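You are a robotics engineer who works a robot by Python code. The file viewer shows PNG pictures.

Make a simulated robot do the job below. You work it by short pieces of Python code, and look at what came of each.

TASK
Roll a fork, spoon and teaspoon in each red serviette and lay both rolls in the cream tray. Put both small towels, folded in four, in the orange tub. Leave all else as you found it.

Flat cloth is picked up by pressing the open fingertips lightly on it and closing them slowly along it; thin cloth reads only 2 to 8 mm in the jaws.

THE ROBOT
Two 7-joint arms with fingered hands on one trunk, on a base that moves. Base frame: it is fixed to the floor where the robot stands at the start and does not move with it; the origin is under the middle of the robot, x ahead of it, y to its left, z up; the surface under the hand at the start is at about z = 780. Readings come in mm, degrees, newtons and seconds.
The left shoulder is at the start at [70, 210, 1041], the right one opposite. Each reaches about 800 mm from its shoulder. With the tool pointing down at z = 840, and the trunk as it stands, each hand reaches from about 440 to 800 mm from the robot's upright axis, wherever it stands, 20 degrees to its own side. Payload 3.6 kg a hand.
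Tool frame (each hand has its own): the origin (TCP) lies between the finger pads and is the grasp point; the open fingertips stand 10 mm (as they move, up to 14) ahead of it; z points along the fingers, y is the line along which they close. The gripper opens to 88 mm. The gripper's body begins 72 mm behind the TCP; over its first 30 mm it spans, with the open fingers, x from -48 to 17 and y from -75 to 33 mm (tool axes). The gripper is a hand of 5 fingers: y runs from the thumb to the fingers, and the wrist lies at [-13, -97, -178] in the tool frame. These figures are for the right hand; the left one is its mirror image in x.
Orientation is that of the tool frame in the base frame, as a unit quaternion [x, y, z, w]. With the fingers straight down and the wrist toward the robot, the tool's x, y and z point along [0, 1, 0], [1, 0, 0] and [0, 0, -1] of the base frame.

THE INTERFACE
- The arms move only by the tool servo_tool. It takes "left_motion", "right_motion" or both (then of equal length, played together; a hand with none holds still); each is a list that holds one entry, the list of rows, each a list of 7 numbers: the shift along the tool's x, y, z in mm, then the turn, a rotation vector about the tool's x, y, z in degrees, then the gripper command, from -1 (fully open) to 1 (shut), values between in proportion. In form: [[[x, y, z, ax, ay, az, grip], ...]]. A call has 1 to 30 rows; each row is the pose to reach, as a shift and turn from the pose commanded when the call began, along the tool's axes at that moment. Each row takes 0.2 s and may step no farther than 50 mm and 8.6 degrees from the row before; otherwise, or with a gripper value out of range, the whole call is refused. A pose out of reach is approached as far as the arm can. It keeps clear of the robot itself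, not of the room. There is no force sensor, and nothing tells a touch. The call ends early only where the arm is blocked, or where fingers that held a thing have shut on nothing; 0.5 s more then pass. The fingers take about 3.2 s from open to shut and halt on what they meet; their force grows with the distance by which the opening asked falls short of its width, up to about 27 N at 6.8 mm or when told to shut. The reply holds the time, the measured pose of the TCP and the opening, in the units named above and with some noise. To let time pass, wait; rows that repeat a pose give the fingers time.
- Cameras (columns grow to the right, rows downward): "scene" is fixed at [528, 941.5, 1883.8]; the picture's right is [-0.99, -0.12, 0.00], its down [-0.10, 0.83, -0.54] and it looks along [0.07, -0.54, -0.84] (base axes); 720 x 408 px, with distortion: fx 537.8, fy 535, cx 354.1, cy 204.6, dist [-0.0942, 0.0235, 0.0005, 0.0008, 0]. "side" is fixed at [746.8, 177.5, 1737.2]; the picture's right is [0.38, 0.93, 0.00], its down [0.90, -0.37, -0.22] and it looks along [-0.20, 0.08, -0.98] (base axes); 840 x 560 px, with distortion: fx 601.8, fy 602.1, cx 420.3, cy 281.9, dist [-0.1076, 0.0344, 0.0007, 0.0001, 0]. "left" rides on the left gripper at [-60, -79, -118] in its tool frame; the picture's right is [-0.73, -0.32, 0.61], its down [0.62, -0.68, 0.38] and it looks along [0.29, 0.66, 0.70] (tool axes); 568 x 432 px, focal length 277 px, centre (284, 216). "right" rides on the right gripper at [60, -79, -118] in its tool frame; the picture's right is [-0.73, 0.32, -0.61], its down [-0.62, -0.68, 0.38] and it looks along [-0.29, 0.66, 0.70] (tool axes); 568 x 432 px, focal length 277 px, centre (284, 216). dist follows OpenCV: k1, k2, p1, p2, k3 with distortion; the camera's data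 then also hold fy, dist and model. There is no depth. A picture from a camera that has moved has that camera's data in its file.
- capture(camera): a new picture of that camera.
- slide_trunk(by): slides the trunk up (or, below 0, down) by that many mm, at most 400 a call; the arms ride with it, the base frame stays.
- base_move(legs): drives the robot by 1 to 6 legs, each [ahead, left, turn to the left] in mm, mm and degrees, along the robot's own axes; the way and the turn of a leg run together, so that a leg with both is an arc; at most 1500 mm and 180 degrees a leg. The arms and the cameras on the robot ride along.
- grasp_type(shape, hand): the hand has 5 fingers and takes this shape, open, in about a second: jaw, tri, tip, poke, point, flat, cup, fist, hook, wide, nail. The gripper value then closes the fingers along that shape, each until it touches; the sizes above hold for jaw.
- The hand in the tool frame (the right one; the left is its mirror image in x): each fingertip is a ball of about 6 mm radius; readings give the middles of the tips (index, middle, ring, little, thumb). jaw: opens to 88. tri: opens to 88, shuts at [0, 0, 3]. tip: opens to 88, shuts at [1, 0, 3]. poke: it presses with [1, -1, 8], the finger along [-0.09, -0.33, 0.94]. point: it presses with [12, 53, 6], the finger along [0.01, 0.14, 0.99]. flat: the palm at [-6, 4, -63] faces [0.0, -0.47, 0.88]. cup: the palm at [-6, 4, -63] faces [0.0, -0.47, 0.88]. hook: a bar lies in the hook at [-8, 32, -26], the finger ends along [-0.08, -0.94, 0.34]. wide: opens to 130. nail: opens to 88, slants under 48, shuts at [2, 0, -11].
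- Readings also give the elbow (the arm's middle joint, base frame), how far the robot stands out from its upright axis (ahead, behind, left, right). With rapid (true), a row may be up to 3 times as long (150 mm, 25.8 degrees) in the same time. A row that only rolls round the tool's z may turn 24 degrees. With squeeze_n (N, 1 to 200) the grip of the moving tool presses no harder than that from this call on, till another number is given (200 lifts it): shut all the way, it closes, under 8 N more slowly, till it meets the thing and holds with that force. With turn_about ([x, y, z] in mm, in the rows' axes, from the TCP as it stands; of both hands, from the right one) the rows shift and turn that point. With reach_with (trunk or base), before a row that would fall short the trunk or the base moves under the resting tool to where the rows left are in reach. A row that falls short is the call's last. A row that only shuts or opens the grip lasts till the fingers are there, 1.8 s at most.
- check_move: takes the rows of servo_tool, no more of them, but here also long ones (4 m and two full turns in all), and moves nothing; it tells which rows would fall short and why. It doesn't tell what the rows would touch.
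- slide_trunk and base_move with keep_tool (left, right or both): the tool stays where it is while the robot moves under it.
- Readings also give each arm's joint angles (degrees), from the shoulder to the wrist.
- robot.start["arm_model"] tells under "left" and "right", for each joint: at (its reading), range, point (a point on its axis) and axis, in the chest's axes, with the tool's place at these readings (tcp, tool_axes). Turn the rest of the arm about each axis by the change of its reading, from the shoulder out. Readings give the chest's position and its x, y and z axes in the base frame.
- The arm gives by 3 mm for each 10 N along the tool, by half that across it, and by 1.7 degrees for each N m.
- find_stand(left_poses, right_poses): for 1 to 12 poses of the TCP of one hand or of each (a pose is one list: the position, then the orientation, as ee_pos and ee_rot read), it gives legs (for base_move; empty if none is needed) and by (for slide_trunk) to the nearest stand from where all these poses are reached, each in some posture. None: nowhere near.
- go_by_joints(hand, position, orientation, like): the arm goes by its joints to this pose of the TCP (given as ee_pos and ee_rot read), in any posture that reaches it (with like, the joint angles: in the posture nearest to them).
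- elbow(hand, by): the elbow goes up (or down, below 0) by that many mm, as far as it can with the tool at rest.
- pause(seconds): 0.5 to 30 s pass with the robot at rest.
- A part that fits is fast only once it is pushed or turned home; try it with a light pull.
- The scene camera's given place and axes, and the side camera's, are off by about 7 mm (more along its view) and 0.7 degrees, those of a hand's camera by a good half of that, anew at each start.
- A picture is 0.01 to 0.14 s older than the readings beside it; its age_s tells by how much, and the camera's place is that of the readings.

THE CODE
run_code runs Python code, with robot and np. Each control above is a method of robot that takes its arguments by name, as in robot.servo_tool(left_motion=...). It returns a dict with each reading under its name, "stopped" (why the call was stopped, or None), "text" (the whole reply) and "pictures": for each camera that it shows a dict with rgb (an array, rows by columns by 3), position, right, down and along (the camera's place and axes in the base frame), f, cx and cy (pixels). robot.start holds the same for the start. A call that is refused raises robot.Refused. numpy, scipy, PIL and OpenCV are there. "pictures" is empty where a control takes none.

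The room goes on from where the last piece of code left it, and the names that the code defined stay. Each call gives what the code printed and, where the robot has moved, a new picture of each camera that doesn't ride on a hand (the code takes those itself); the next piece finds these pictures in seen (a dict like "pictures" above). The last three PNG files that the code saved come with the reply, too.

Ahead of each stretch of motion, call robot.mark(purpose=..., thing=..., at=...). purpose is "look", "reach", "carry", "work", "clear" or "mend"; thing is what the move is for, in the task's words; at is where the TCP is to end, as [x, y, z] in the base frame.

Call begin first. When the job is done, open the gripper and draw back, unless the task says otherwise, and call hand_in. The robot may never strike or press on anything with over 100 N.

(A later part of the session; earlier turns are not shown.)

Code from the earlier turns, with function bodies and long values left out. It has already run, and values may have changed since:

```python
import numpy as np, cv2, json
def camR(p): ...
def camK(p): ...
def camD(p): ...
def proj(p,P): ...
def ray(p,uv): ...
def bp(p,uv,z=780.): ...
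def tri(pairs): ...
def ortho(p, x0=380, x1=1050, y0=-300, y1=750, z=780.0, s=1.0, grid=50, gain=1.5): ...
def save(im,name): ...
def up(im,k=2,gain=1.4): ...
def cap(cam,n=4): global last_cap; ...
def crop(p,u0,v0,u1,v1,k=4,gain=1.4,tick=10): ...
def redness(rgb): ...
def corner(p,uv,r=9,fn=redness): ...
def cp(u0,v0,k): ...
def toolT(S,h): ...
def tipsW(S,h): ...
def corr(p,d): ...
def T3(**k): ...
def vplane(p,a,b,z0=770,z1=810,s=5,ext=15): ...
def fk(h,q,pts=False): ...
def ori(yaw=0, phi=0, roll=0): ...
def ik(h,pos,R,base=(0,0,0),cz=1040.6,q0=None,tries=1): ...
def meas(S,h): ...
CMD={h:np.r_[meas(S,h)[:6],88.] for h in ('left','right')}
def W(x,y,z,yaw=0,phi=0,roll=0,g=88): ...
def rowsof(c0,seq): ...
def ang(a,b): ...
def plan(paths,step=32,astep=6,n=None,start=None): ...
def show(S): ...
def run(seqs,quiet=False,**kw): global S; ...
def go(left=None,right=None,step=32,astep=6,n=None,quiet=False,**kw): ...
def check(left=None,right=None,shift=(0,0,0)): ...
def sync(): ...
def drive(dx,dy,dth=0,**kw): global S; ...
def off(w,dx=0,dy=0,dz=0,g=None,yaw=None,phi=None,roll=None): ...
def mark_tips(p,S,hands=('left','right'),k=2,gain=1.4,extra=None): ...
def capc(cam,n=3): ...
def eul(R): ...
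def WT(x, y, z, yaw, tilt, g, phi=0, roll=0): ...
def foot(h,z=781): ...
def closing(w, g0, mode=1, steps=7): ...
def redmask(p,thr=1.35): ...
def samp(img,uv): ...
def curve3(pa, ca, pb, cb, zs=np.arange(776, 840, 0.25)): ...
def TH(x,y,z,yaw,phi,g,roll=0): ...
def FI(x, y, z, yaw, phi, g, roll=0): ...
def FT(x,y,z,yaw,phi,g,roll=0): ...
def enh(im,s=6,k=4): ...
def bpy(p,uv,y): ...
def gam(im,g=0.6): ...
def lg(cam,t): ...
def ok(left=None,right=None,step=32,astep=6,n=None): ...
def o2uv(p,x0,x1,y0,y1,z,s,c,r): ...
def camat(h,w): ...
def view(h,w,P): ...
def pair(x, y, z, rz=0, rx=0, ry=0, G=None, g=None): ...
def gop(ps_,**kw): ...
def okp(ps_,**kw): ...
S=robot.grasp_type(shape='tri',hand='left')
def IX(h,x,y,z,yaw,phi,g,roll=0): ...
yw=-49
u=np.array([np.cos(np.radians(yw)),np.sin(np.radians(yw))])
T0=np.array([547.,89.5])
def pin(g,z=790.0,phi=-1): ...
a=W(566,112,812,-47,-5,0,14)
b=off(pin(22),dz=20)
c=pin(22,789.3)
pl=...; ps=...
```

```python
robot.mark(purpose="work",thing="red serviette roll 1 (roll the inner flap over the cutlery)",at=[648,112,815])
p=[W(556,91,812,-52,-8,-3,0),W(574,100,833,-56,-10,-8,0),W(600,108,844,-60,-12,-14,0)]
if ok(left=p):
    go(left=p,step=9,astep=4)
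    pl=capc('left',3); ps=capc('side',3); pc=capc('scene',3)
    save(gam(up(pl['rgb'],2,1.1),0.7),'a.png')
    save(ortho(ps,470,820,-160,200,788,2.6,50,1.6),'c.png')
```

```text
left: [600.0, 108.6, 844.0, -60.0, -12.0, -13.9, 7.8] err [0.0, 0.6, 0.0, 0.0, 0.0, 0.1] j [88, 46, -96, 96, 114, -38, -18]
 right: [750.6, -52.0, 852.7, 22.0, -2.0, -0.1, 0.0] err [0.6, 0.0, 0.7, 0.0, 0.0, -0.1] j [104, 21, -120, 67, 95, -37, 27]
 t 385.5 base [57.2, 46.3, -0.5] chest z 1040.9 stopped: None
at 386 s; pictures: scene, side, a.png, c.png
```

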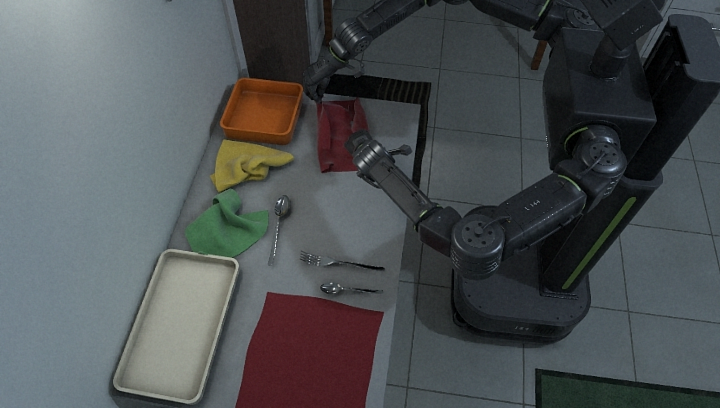

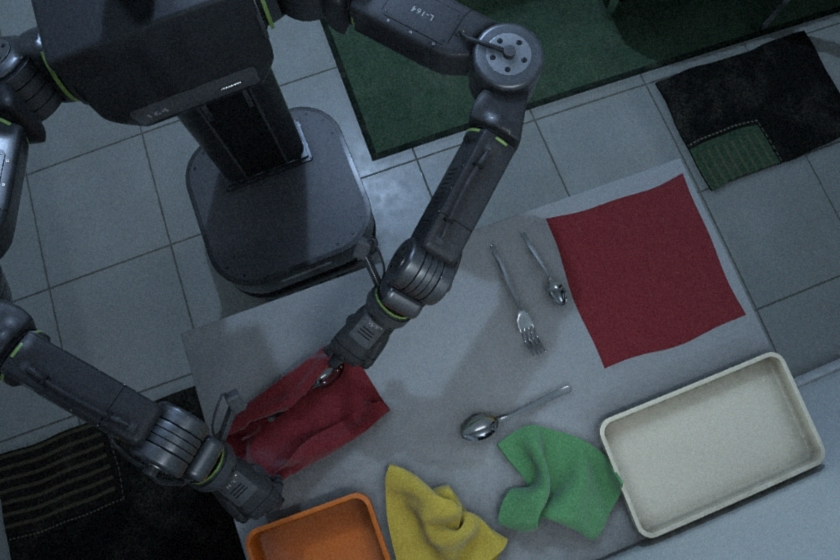

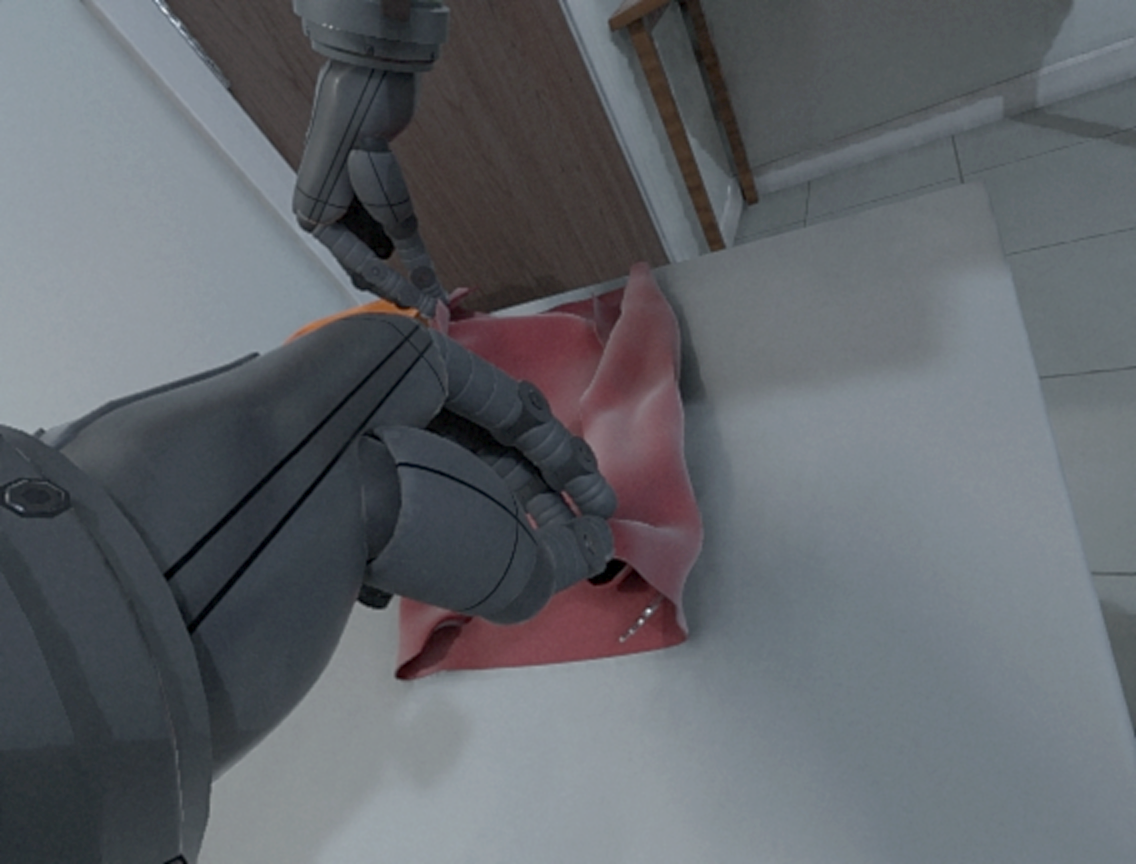

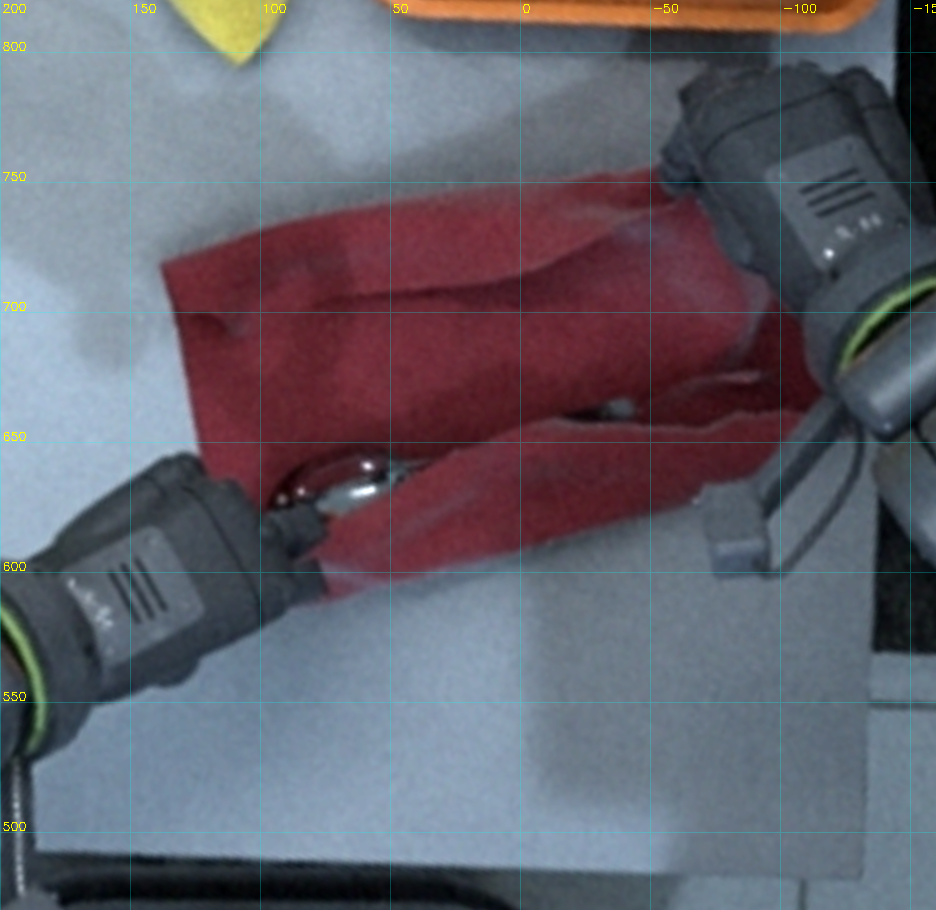

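```python
p=[W(628,114,840,-62,-13,-20,0),W(650,118,822,-63,-14,-25,0),W(657,119,808,-63,-14,-25,0)]
if ok(left=p):
    go(left=p,step=9,astep=4)
    pl=capc('left',3); ps=capc('side',3); pr=capc('right',3)
    save(gam(up(pl['rgb'],2,1.1),0.7),'a.png')
    save(gam(up(pr['rgb'],2,1.1),0.7),'b.png')
    save(ortho(ps,470,820,-160,200,788,2.6,50,1.6),'c.png')
```

```text
left: [657.0, 119.8, 808.5, -63.0, -14.1, -24.8, 7.7] err [0.0, 0.8, 0.5, 0.0, -0.1, 0.2] j [77, 34, -86, 65, 133, -53, -41]
 right: [750.5, -52.2, 852.8, 22.0, -2.0, -0.1, 0.0] err [0.5, -0.2, 0.8, 0.0, 0.0, -0.1] j [104, 21, -120, 67, 95, -37, 27]
 t 388.6 base [57.2, 46.3, -0.5] chest z 1040.8 stopped: None
at 389 s; pictures: scene, side, a.png, b.png, c.png
```

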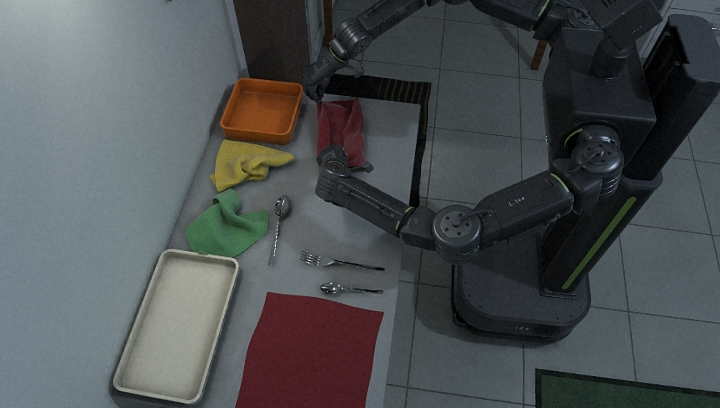

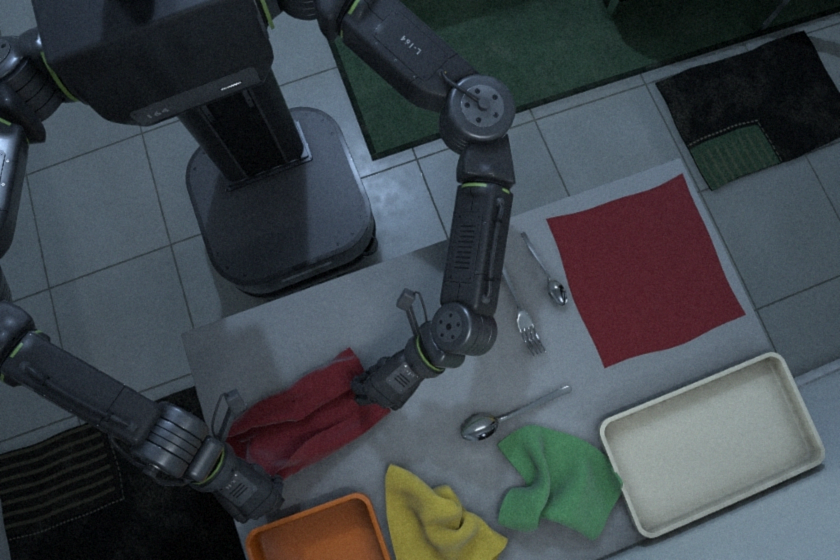

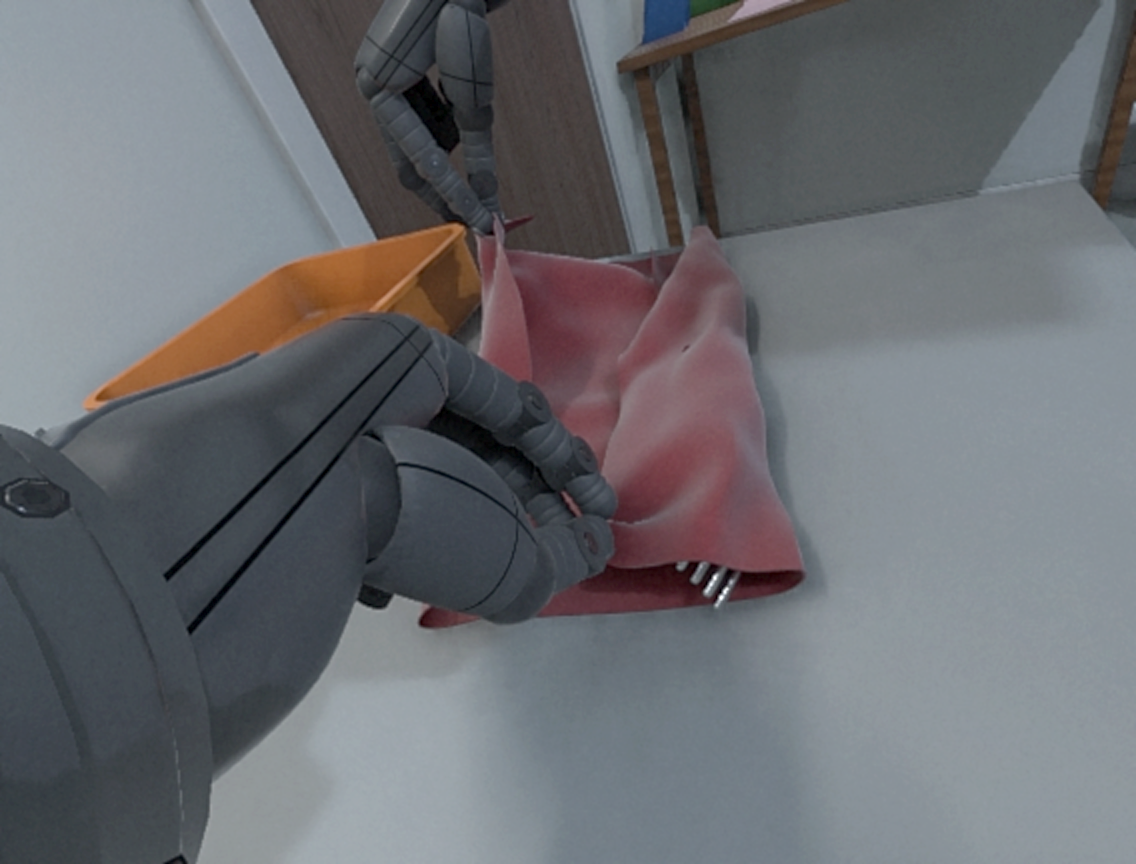

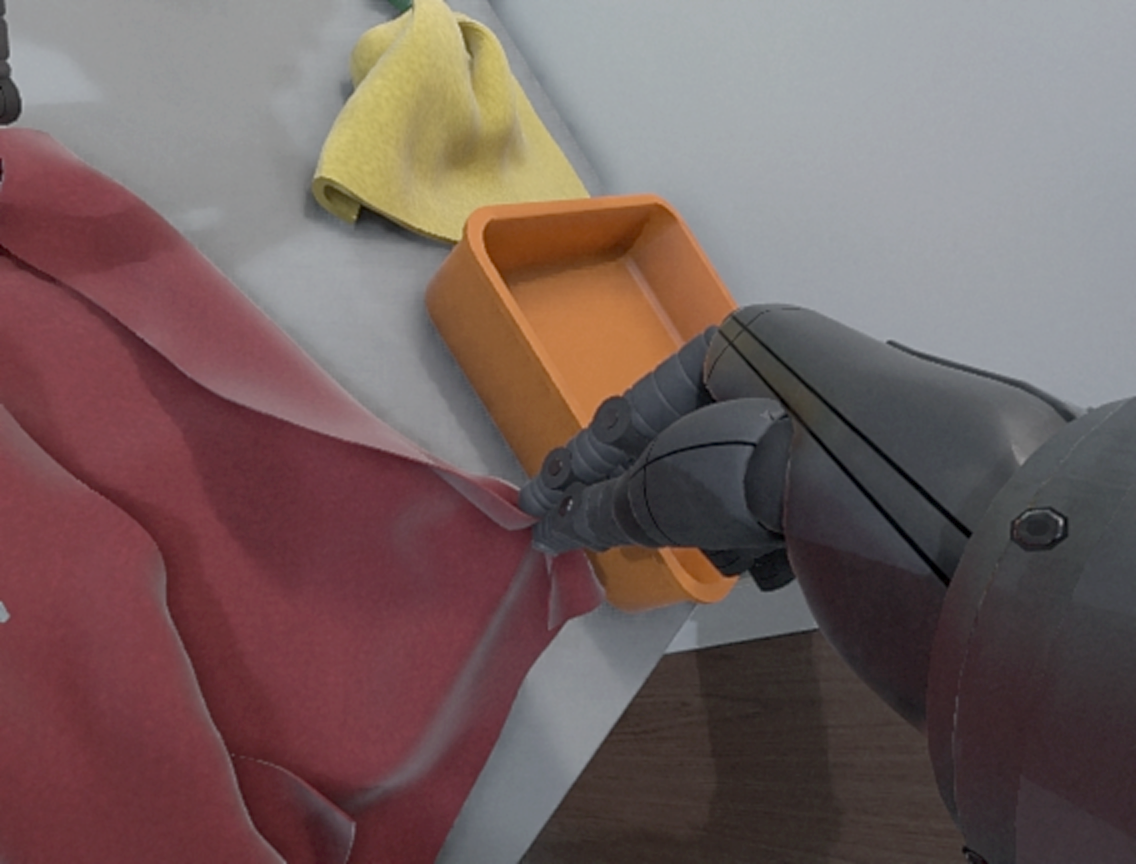

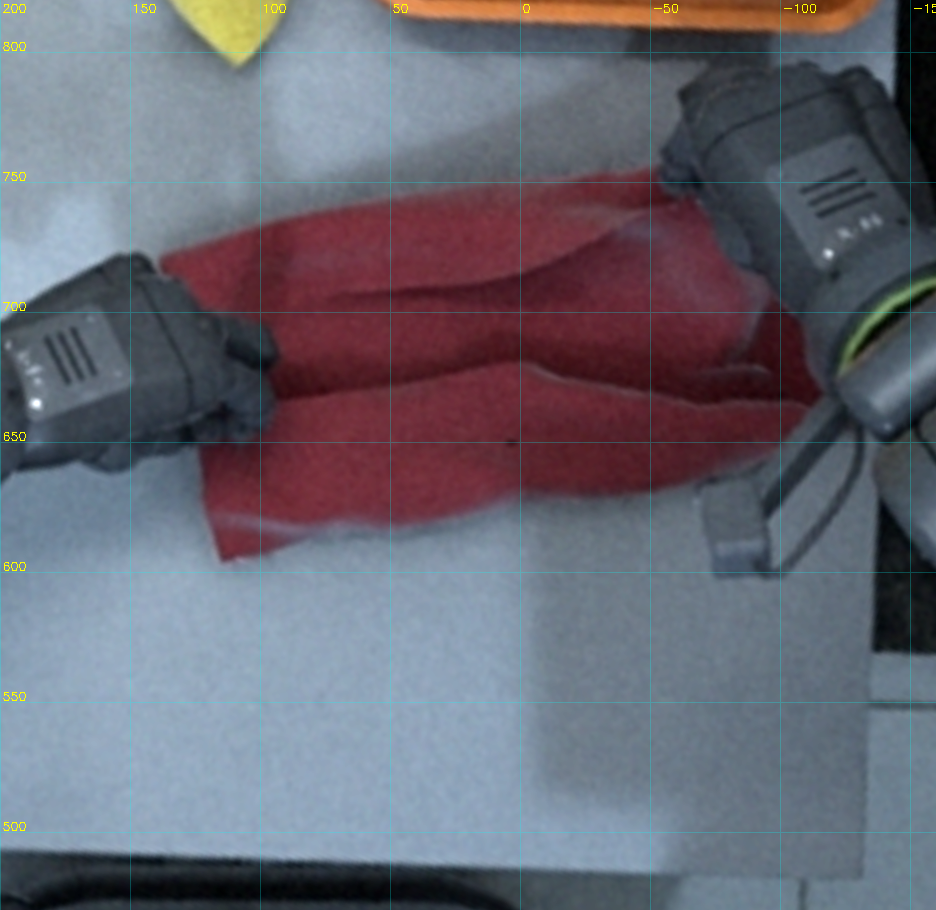

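```python
robot.mark(purpose="reach",thing="red serviette roll 1 (far left corner)",at=[700,175,822])
L=CMD['left'].copy()
run({'left':np.array([off(L,dz=-3,g=8),off(L,dz=-4,dy=2,g=16),off(L,dx=1,dy=6,dz=-2,g=24),off(L,dx=2,dy=18,dz=8,g=26,roll=-20)])},quiet=True,squeeze_n=6)
p=[W(672,160,832,-66,-18,-10,24),W(698,178,822,-68,-22,0,22)]
if ok(left=p):
    go(left=p,step=20)
    pl=capc('left',3); ps=capc('side',3); pr=capc('right',3)
    save(gam(up(pl['rgb'],2,1.1),0.7),'a.png')
    save(gam(crop(pl,260,130,460,300,5,1.1),0.7),'b.png')
    save(ortho(ps,470,820,-160,200,788,2.6,50,1.6),'c.png')
```

```text
left: [698.0, 179.2, 822.8, -67.7, -22.0, 0.3, 20.9] err [-0.0, 1.2, 0.8, 0.3, -0.0, 0.3] j [75, 41, -80, 68, 130, -47, -64]
 right: [750.6, -51.9, 852.6, 22.0, -2.0, -0.1, 0.0] err [0.6, 0.1, 0.6, 0.0, 0.0, -0.1] j [104, 21, -120, 67, 95, -37, 27]
 t 391.4 base [57.2, 46.3, -0.5] chest z 1041.0 stopped: None
at 391 s; pictures: scene, side, a.png, b.png, c.png
```

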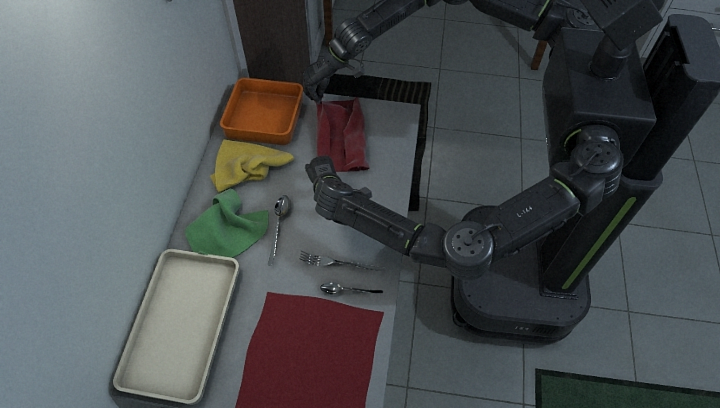

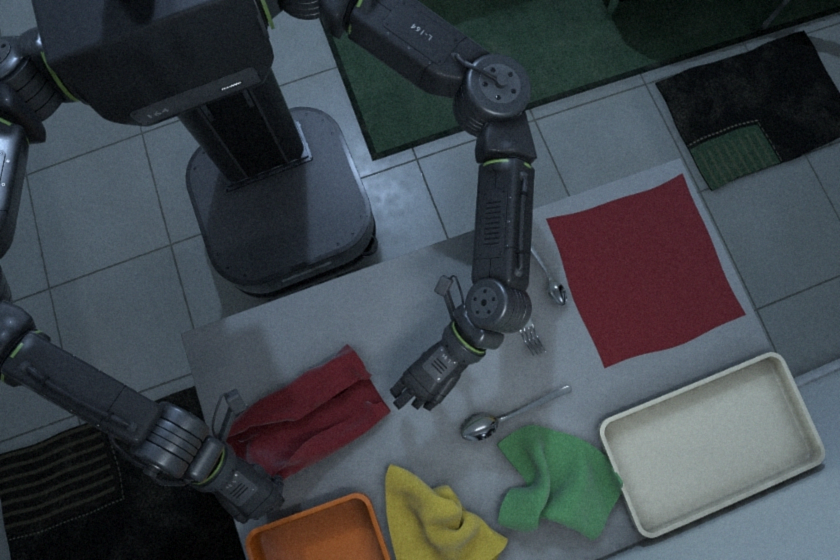

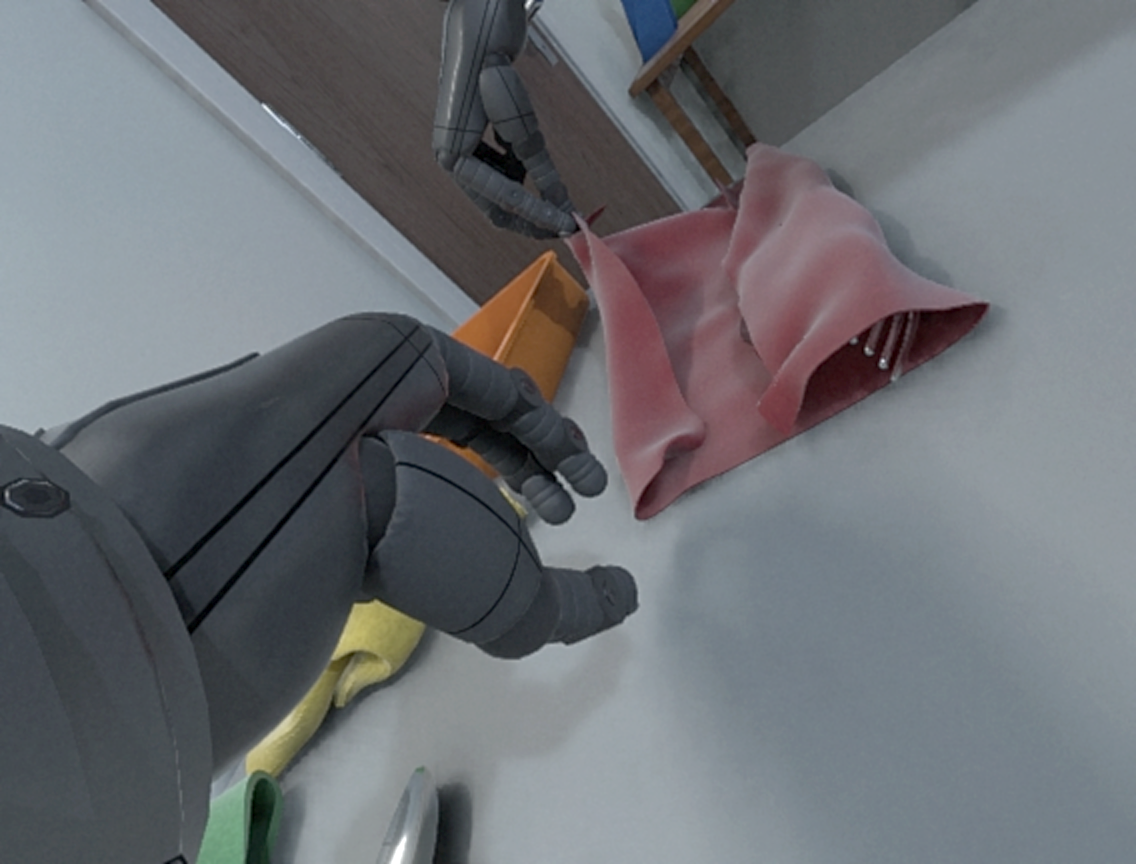

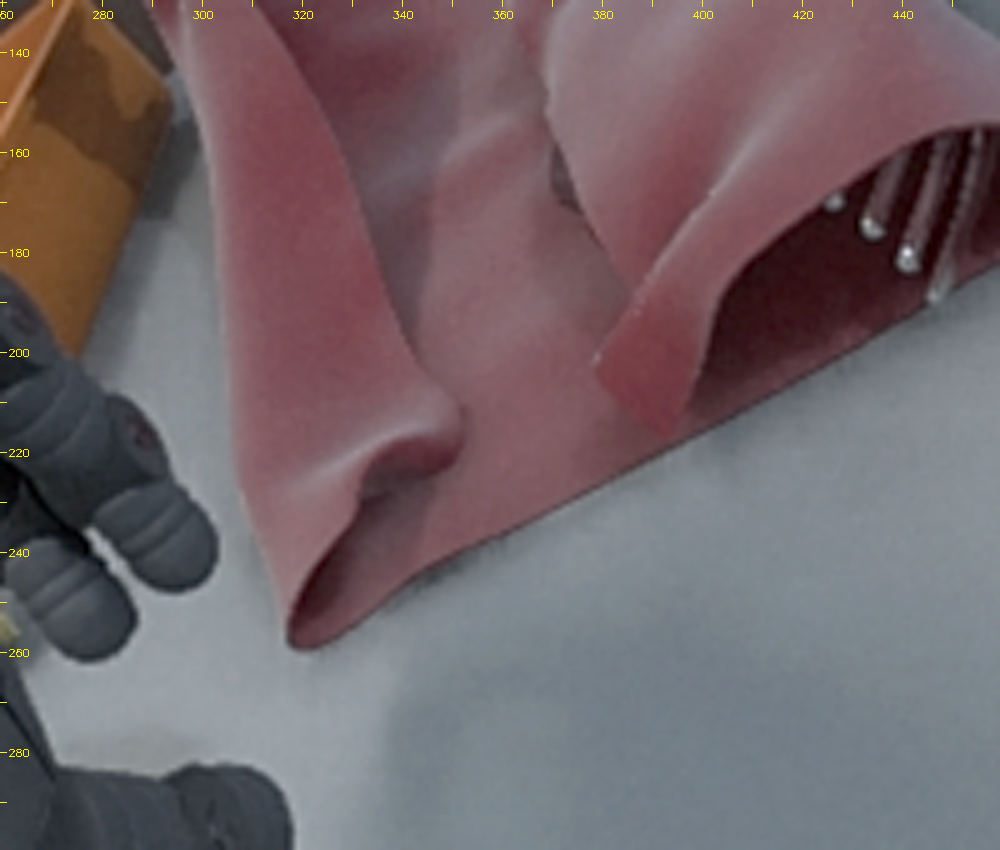

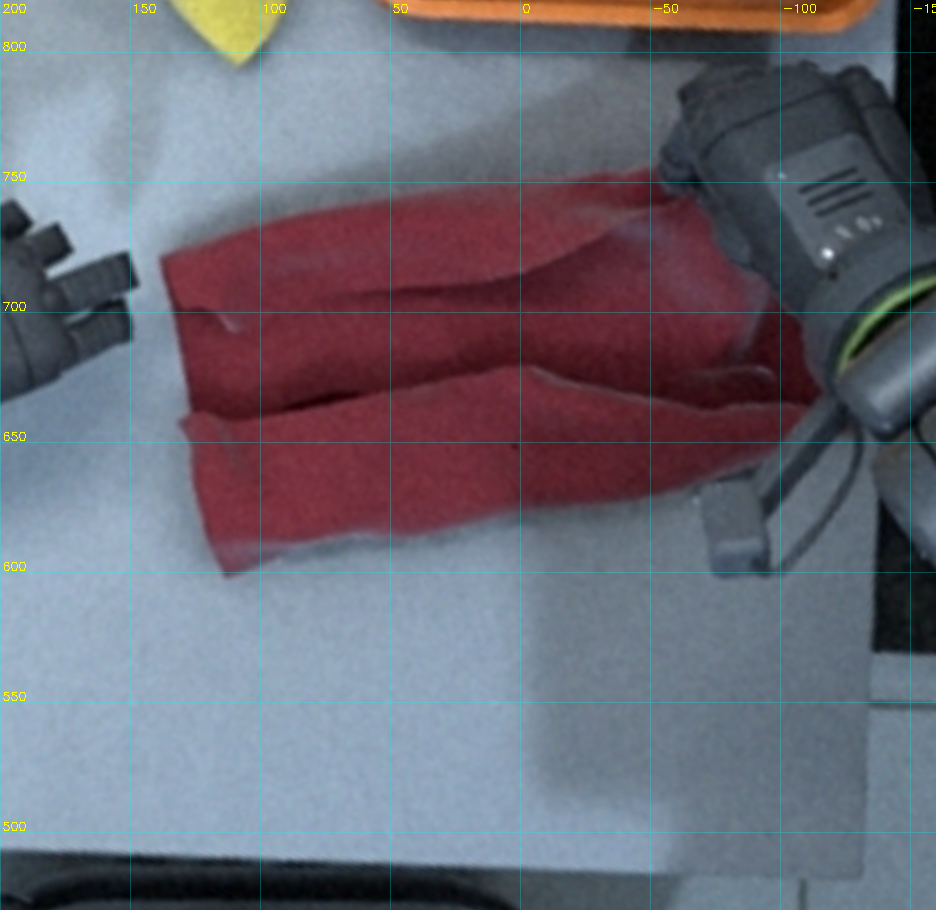

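```python
A=(470,820,-160,200,788,2.6)
print('hump',tri([(ps,o2uv(ps,*A,238,330)),(pl,(352,214))]))
print('fold end',tri([(ps,o2uv(ps,*A,161,259)),(pl,(317,256))]))
print('free edge'); curve3(pl,[(345,206),(338,192),(333,178),(329,162),(322,146),(312,130)],ps,[o2uv(ps,*A,*a) for a in [(238,330),(270,312),(320,297),(400,291),(480,283),(530,272),(580,247),(640,215)]],zs=np.arange(780,850,0.25))
print('free edge r'); curve3(pr,[(20,140),(50,160),(80,180),(110,197),(150,212),(190,222)],ps,[o2uv(ps,*A,*a) for a in [(238,330),(270,312),(320,297),(400,291),(480,283),(530,272),(580,247),(640,215)]],zs=np.arange(780,850,0.25))
print('side edge'); curve3(pl,[(322,243),(329,234),(333,223),(342,217)],ps,[o2uv(ps,*A,*a) for a in [(161,259),(168,285),(175,303),(205,309),(238,330)]],zs=np.arange(780,850,0.25))
save(gam(up(pr['rgb'],2,1.1),0.7),'a.png')
```

```text
hump (array([690.78478862, 106.83384277, 783.93458705]), [np.float64(2.5155826899350586), np.float64(2.5155826899350284)])
fold end (array([719.1994677 , 136.84421328, 784.83793964]), [np.float64(1.6264298883613202), np.float64(1.6264298883613586)])
free edge
(345, 206) [699.5  85.6 780. ] 1.9 780.0 783.5
(338, 192) [706.3  65.3 783.2] 0.1 781.25 785.0
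(333, 178) [707.8  51.1 790.8] 0.1 789.0 792.5
(329, 162) [710.3  29.5 797. ] 0.1 795.25 798.75
(322, 146) [714.2   8.5 807. ] 0.1 805.0 809.5
(312, 130) [713.8   1.9 825. ] 2.1 811.5 826.75
free edge r
(20, 140) [695.   91.6 780. ] 3.5 780.0 783.0
(50, 160) [702.2  75.5 780. ] 2.1 780.0 783.75
(80, 180) [707.4  54.7 787.5] 0.1 784.0 791.0
(110, 197) [710.2  32.8 803.2] 0.1 800.0 806.25
(150, 212) [715.1  10.2 823.8] 0.1 821.5 826.25
(190, 222) [723.3  -6.9 838. ] 0.0 836.0 840.0
side edge
(322, 243) [706.5 134.2 793.5] 0.1 792.25 794.5
(329, 234) [702.3 126.2 792. ] 0.0 790.75 793.25
(333, 223) [698.8 117.4 793. ] 0.0 792.0 794.0
(342, 217) [694.1 110.  789. ] 0.0 788.0 790.0
at 391 s; pictures: a.png
```

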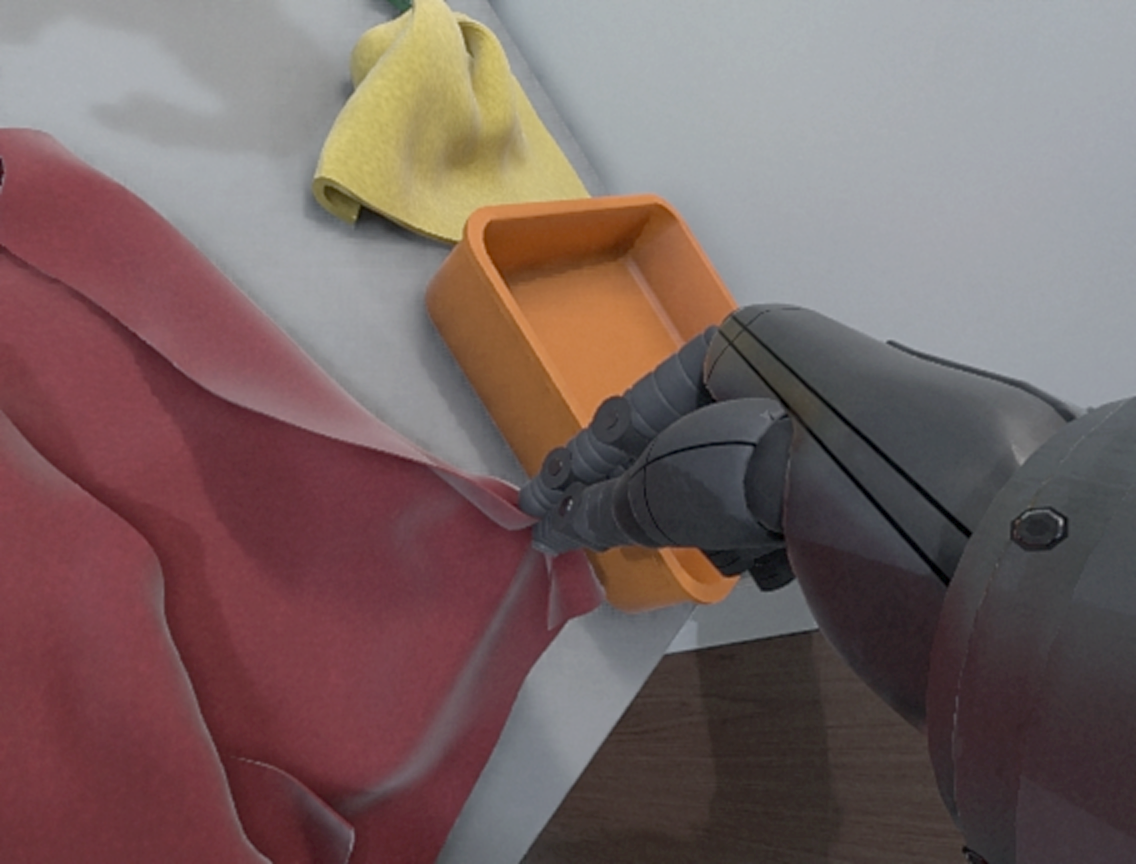

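```python
c=W(699,111,793.3,-70,-7,0,22)
robot.mark(purpose="reach",thing="red serviette roll 1 (far left corner)",at=c[:3].tolist())
p=[W(698,130,818,-70,-12,0,22),off(c,dz=12,dy=3),c]
if ok(left=p):
    go(left=p,step=[25,12,6],astep=6,quiet=True,squeeze_n=6)
    seq=[off(c,g=g,dz=-0.25*k) for k,g in enumerate((17,12,7,3,0))]; seq+=[seq[-1]]*7
    run({'left':np.array(seq)},squeeze_n=6)
    print(S['left_fingertips'])
    go(left=[off(CMD['left'],dz=22,dx=4,dy=2)],step=10)
    pl=capc('left',3); pr=capc('right',2); ps=capc('side',3)
    save(gam(up(pl['rgb'],2,1.1),0.7),'a.png'); save(gam(up(pr['rgb'],2,1.1),0.7),'b.png')
```

```text
left: [699.6, 111.4, 793.9, -70.0, -7.1, 0.1, 6.0] err [0.6, 0.4, 1.6, -0.0, -0.1, 0.1] j [82, 28, -90, 62, 117, -49, -49]
 right: [750.5, -52.2, 852.7, 22.0, -2.0, -0.1, 0.0] err [0.5, -0.2, 0.7, 0.0, 0.0, -0.1] j [104, 21, -120, 67, 95, -37, 27]
 t 396.6 base [57.2, 46.3, -0.5] chest z 1041.0 stopped: None
[[-5.7, 7.2, 1.9], [7.6, 6.8, 2.3], [20.2, -4.0, -55.2], [31.5, -4.8, -58.7], [-1.0, -3.2, 0.1]]
 left: [703.5, 113.0, 814.9, -70.0, -7.1, 0.0, 6.0] err [0.5, 0.0, 0.6, -0.0, -0.1, 0.0] j [84, 28, -91, 62, 119, -50, -48]
 right: [750.5, -52.3, 852.7, 22.0, -2.0, -0.1, 0.0] err [0.5, -0.3, 0.7, 0.0, 0.0, -0.1] j [104, 21, -120, 67, 95, -37, 27]
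 t 397.6 base [57.2, 46.3, -0.5] chest z 1041.2 stopped: None
at 398 s; pictures: scene, side, a.png, b.png
```

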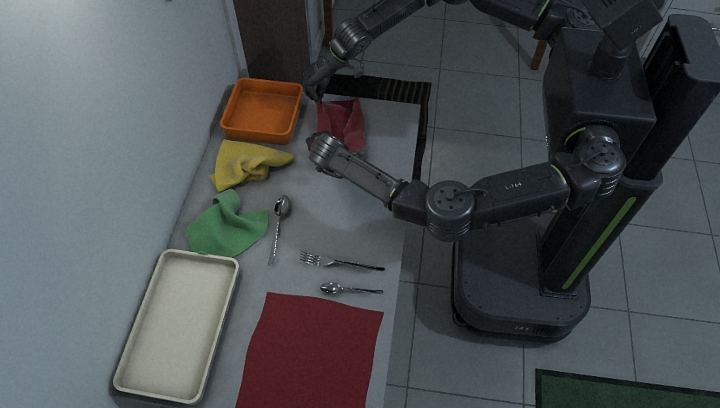

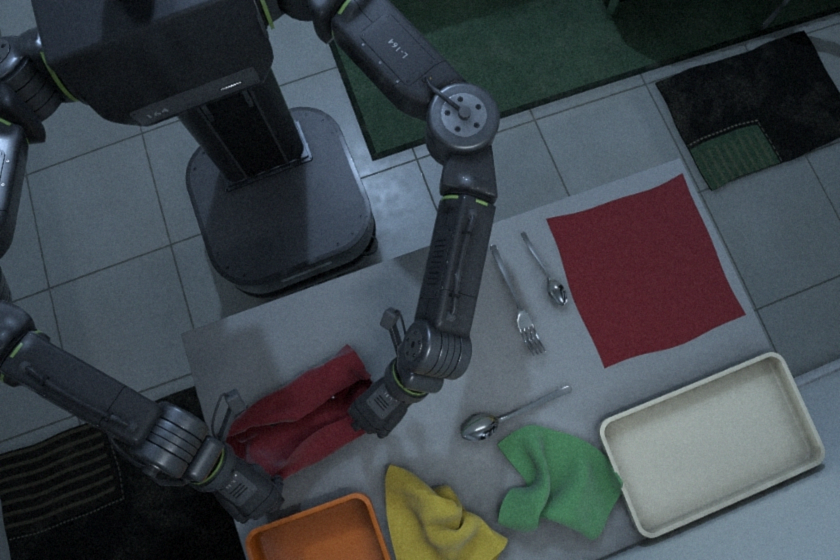

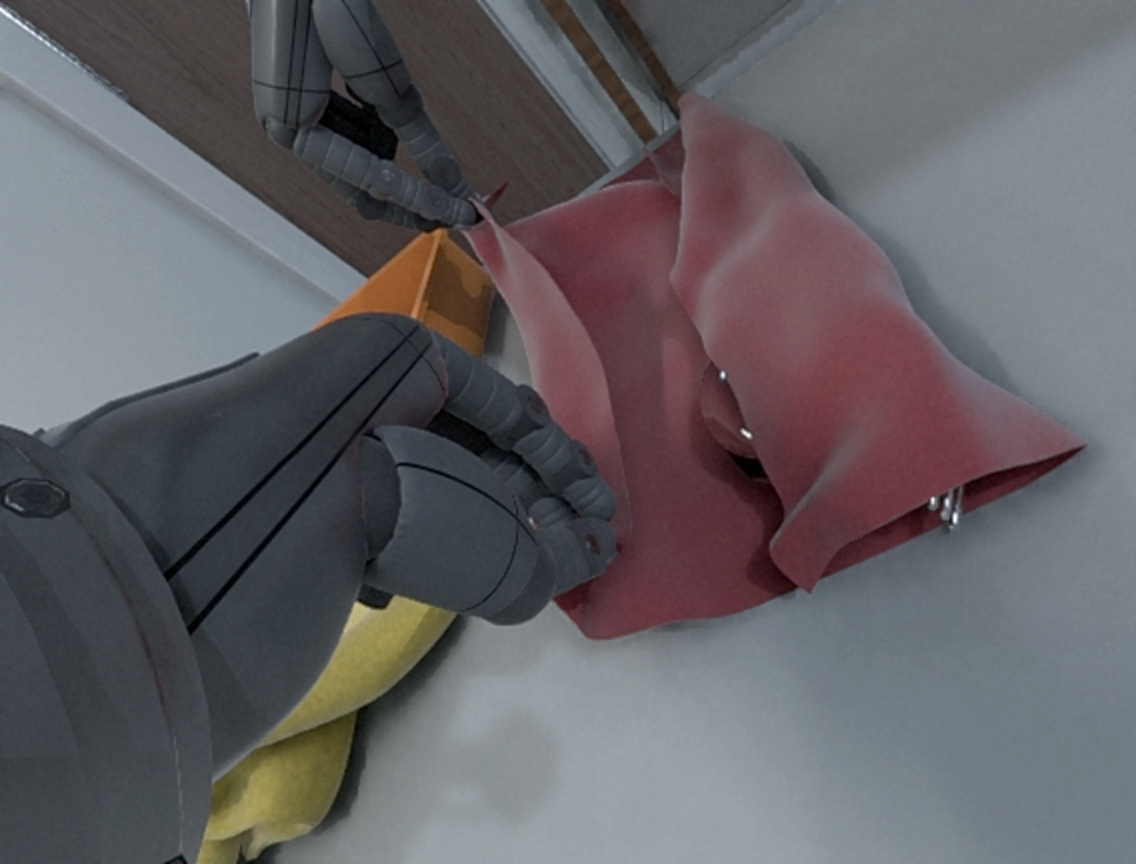

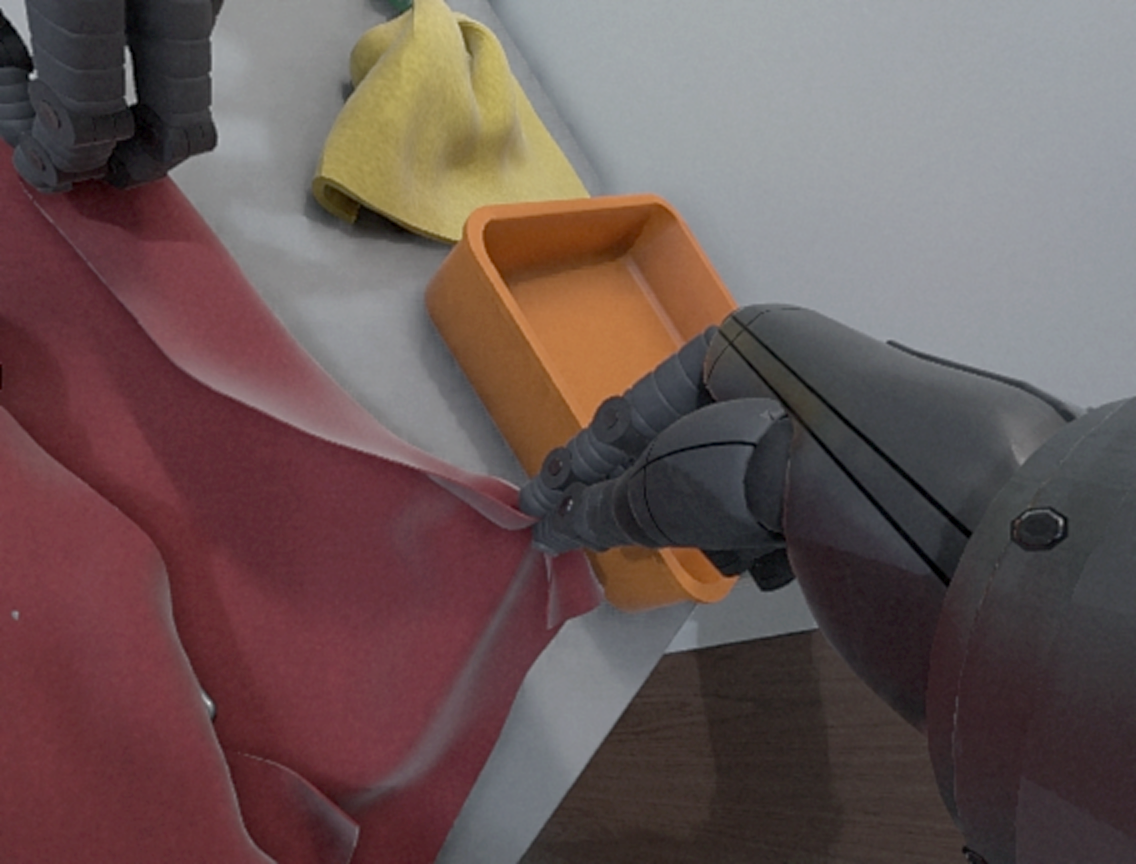

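```python
robot.mark(purpose="work",thing="red serviette roll 1 (wrap the far flap over)",at=[592,110,803])
lp=[W(712,126,856,-70,-8,0,0),W(668,122,877,-70,-10,3,0),W(620,116,858,-68,-12,6,0),W(598,112,828,-66,-14,8,0),W(592,110,803,-66,-14,8,0)]
rp=[W(735,-58,878,22,-4,0,0),W(675,-66,895,22,-10,0,0),W(615,-72,872,24,-16,0,0),W(586,-76,832,26,-20,0,0),W(576,-78,800,26,-22,0,0)]
if ok(left=lp,right=rp):
    go(left=lp,right=rp,step=15)
    pl=capc('left',3); pr=capc('right',2); ps=capc('side',3)
    save(gam(up(pl['rgb'],2,1.1),0.7),'a.png'); save(gam(up(pr['rgb'],2,1.1),0.7),'b.png')
    save(ortho(ps,470,820,-160,200,788,2.6,50,1.6),'c.png')
```

```text
left: [592.5, 109.9, 804.5, -66.2, -13.8, 7.9, 6.0] err [0.5, -0.1, 1.5, -0.2, 0.2, -0.1] j [89, 48, -105, 106, 85, -24, -10]
 right: [576.1, -77.6, 800.6, 25.9, -22.0, 0.1, 0.0] err [0.1, 0.4, 0.6, -0.1, 0.0, 0.1] j [93, 55, -116, 125, 12, -42, 86]
 t 402.9 base [57.2, 46.3, -0.5] chest z 1040.1 stopped: None
at 403 s; pictures: scene, side, a.png, b.png, c.png
```

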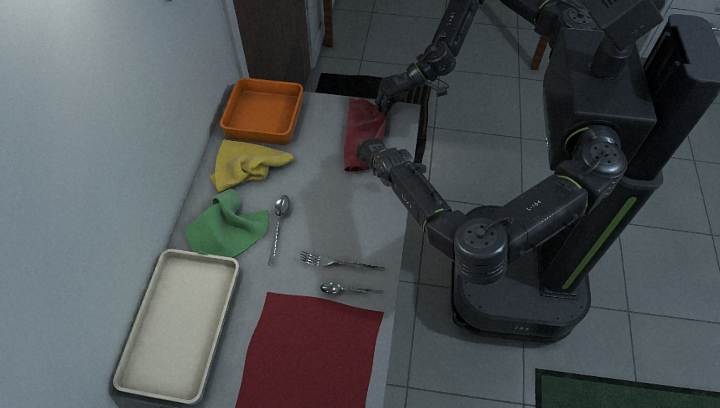

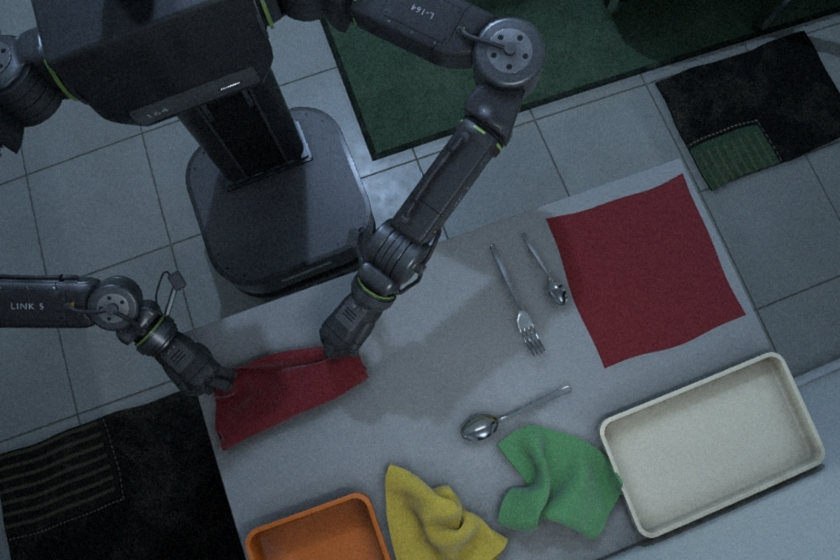

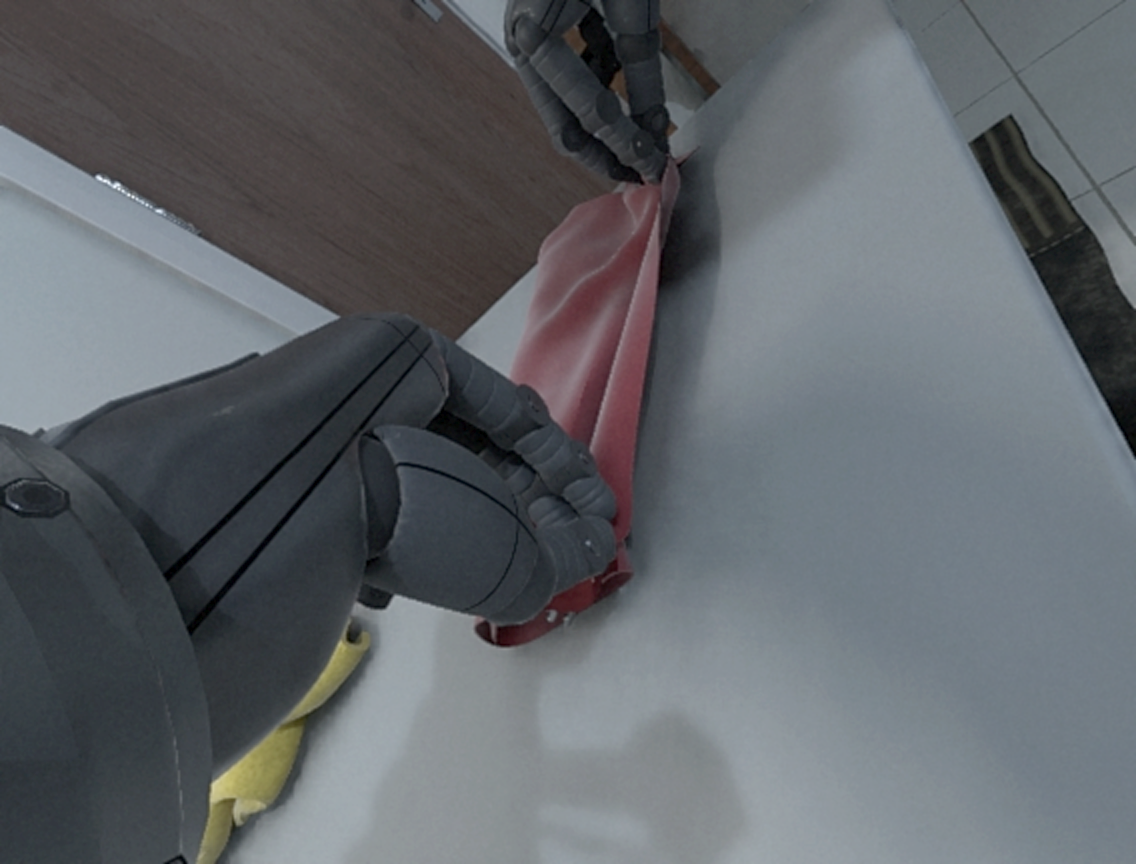

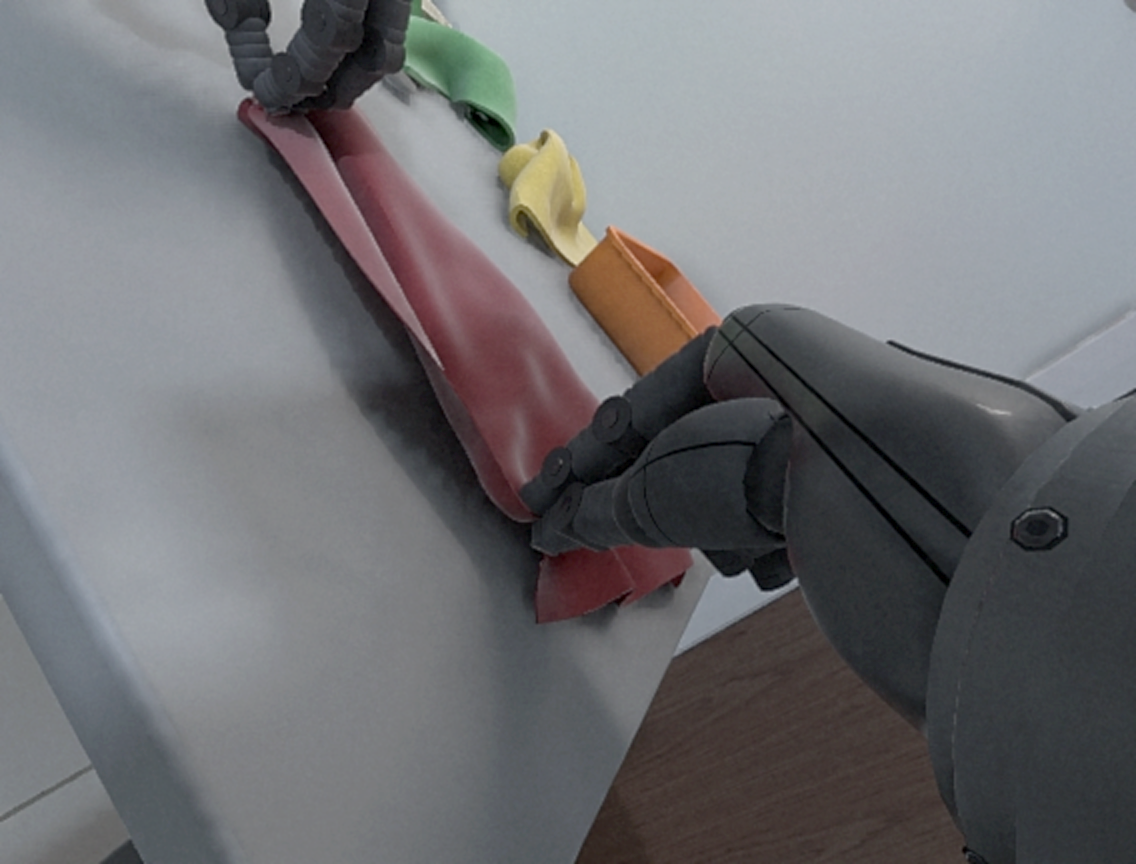

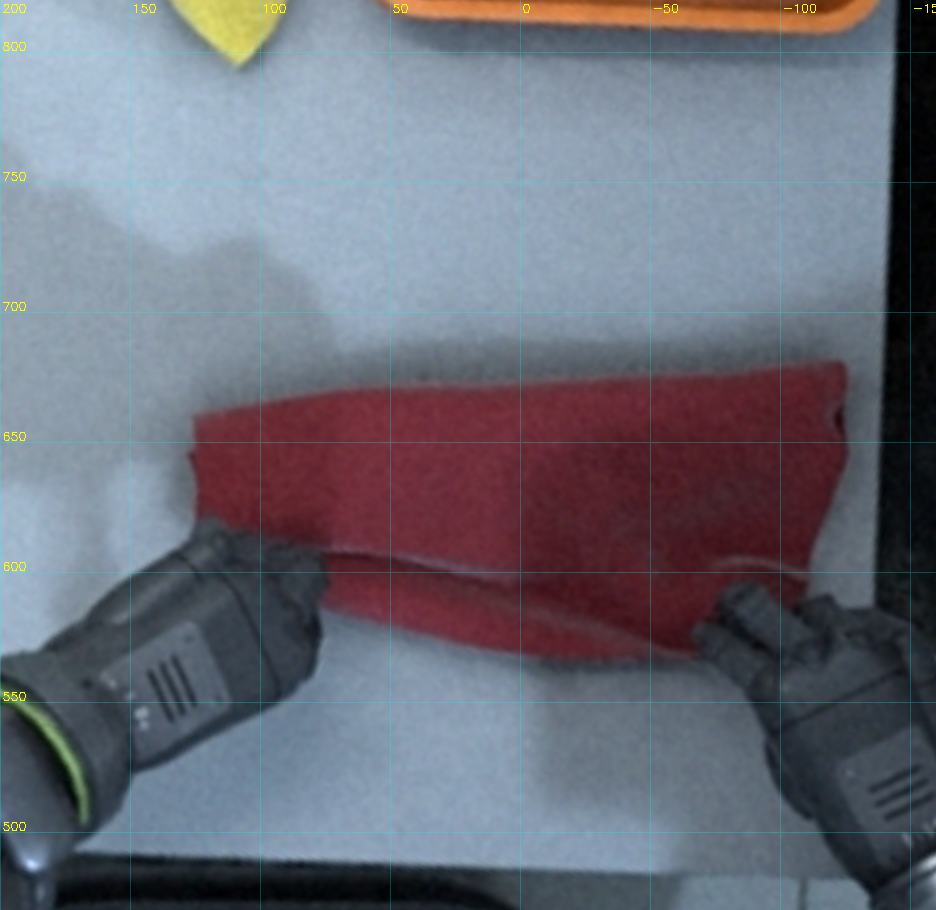

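```python
lp=[W(578,115,805,-66,-16,8,0),W(569,118,798,-66,-18,8,0)]
rp=[W(573,-81,801,26,-24,0,0),W(570,-83,797,26,-25,0,0)]
go(left=lp,right=rp,step=8)
pl=capc('left',3); pr=capc('right',2); ps=capc('side',3)
save(gam(up(pl['rgb'],2,1.1),0.7),'a.png'); save(gam(up(pr['rgb'],2,1.1),0.7),'b.png')
save(ortho(ps,470,820,-160,200,788,2.6,50,1.6),'c.png')
```

```text
left: [569.4, 118.4, 799.1, -65.9, -17.9, 8.1, 5.8] err [0.4, 0.4, 1.1, 0.1, 0.1, 0.1] j [87, 53, -105, 112, 79, -19, -7]
 right: [570.1, -83.0, 797.6, 25.9, -25.0, -0.0, 0.0] err [0.1, 0.0, 0.6, -0.1, 0.0, -0.0] j [90, 58, -116, 126, 4, -42, 90]
 t 404.3 base [57.2, 46.3, -0.5] chest z 1040.1 stopped: None
at 404 s; pictures: scene, side, a.png, b.png, c.png
```

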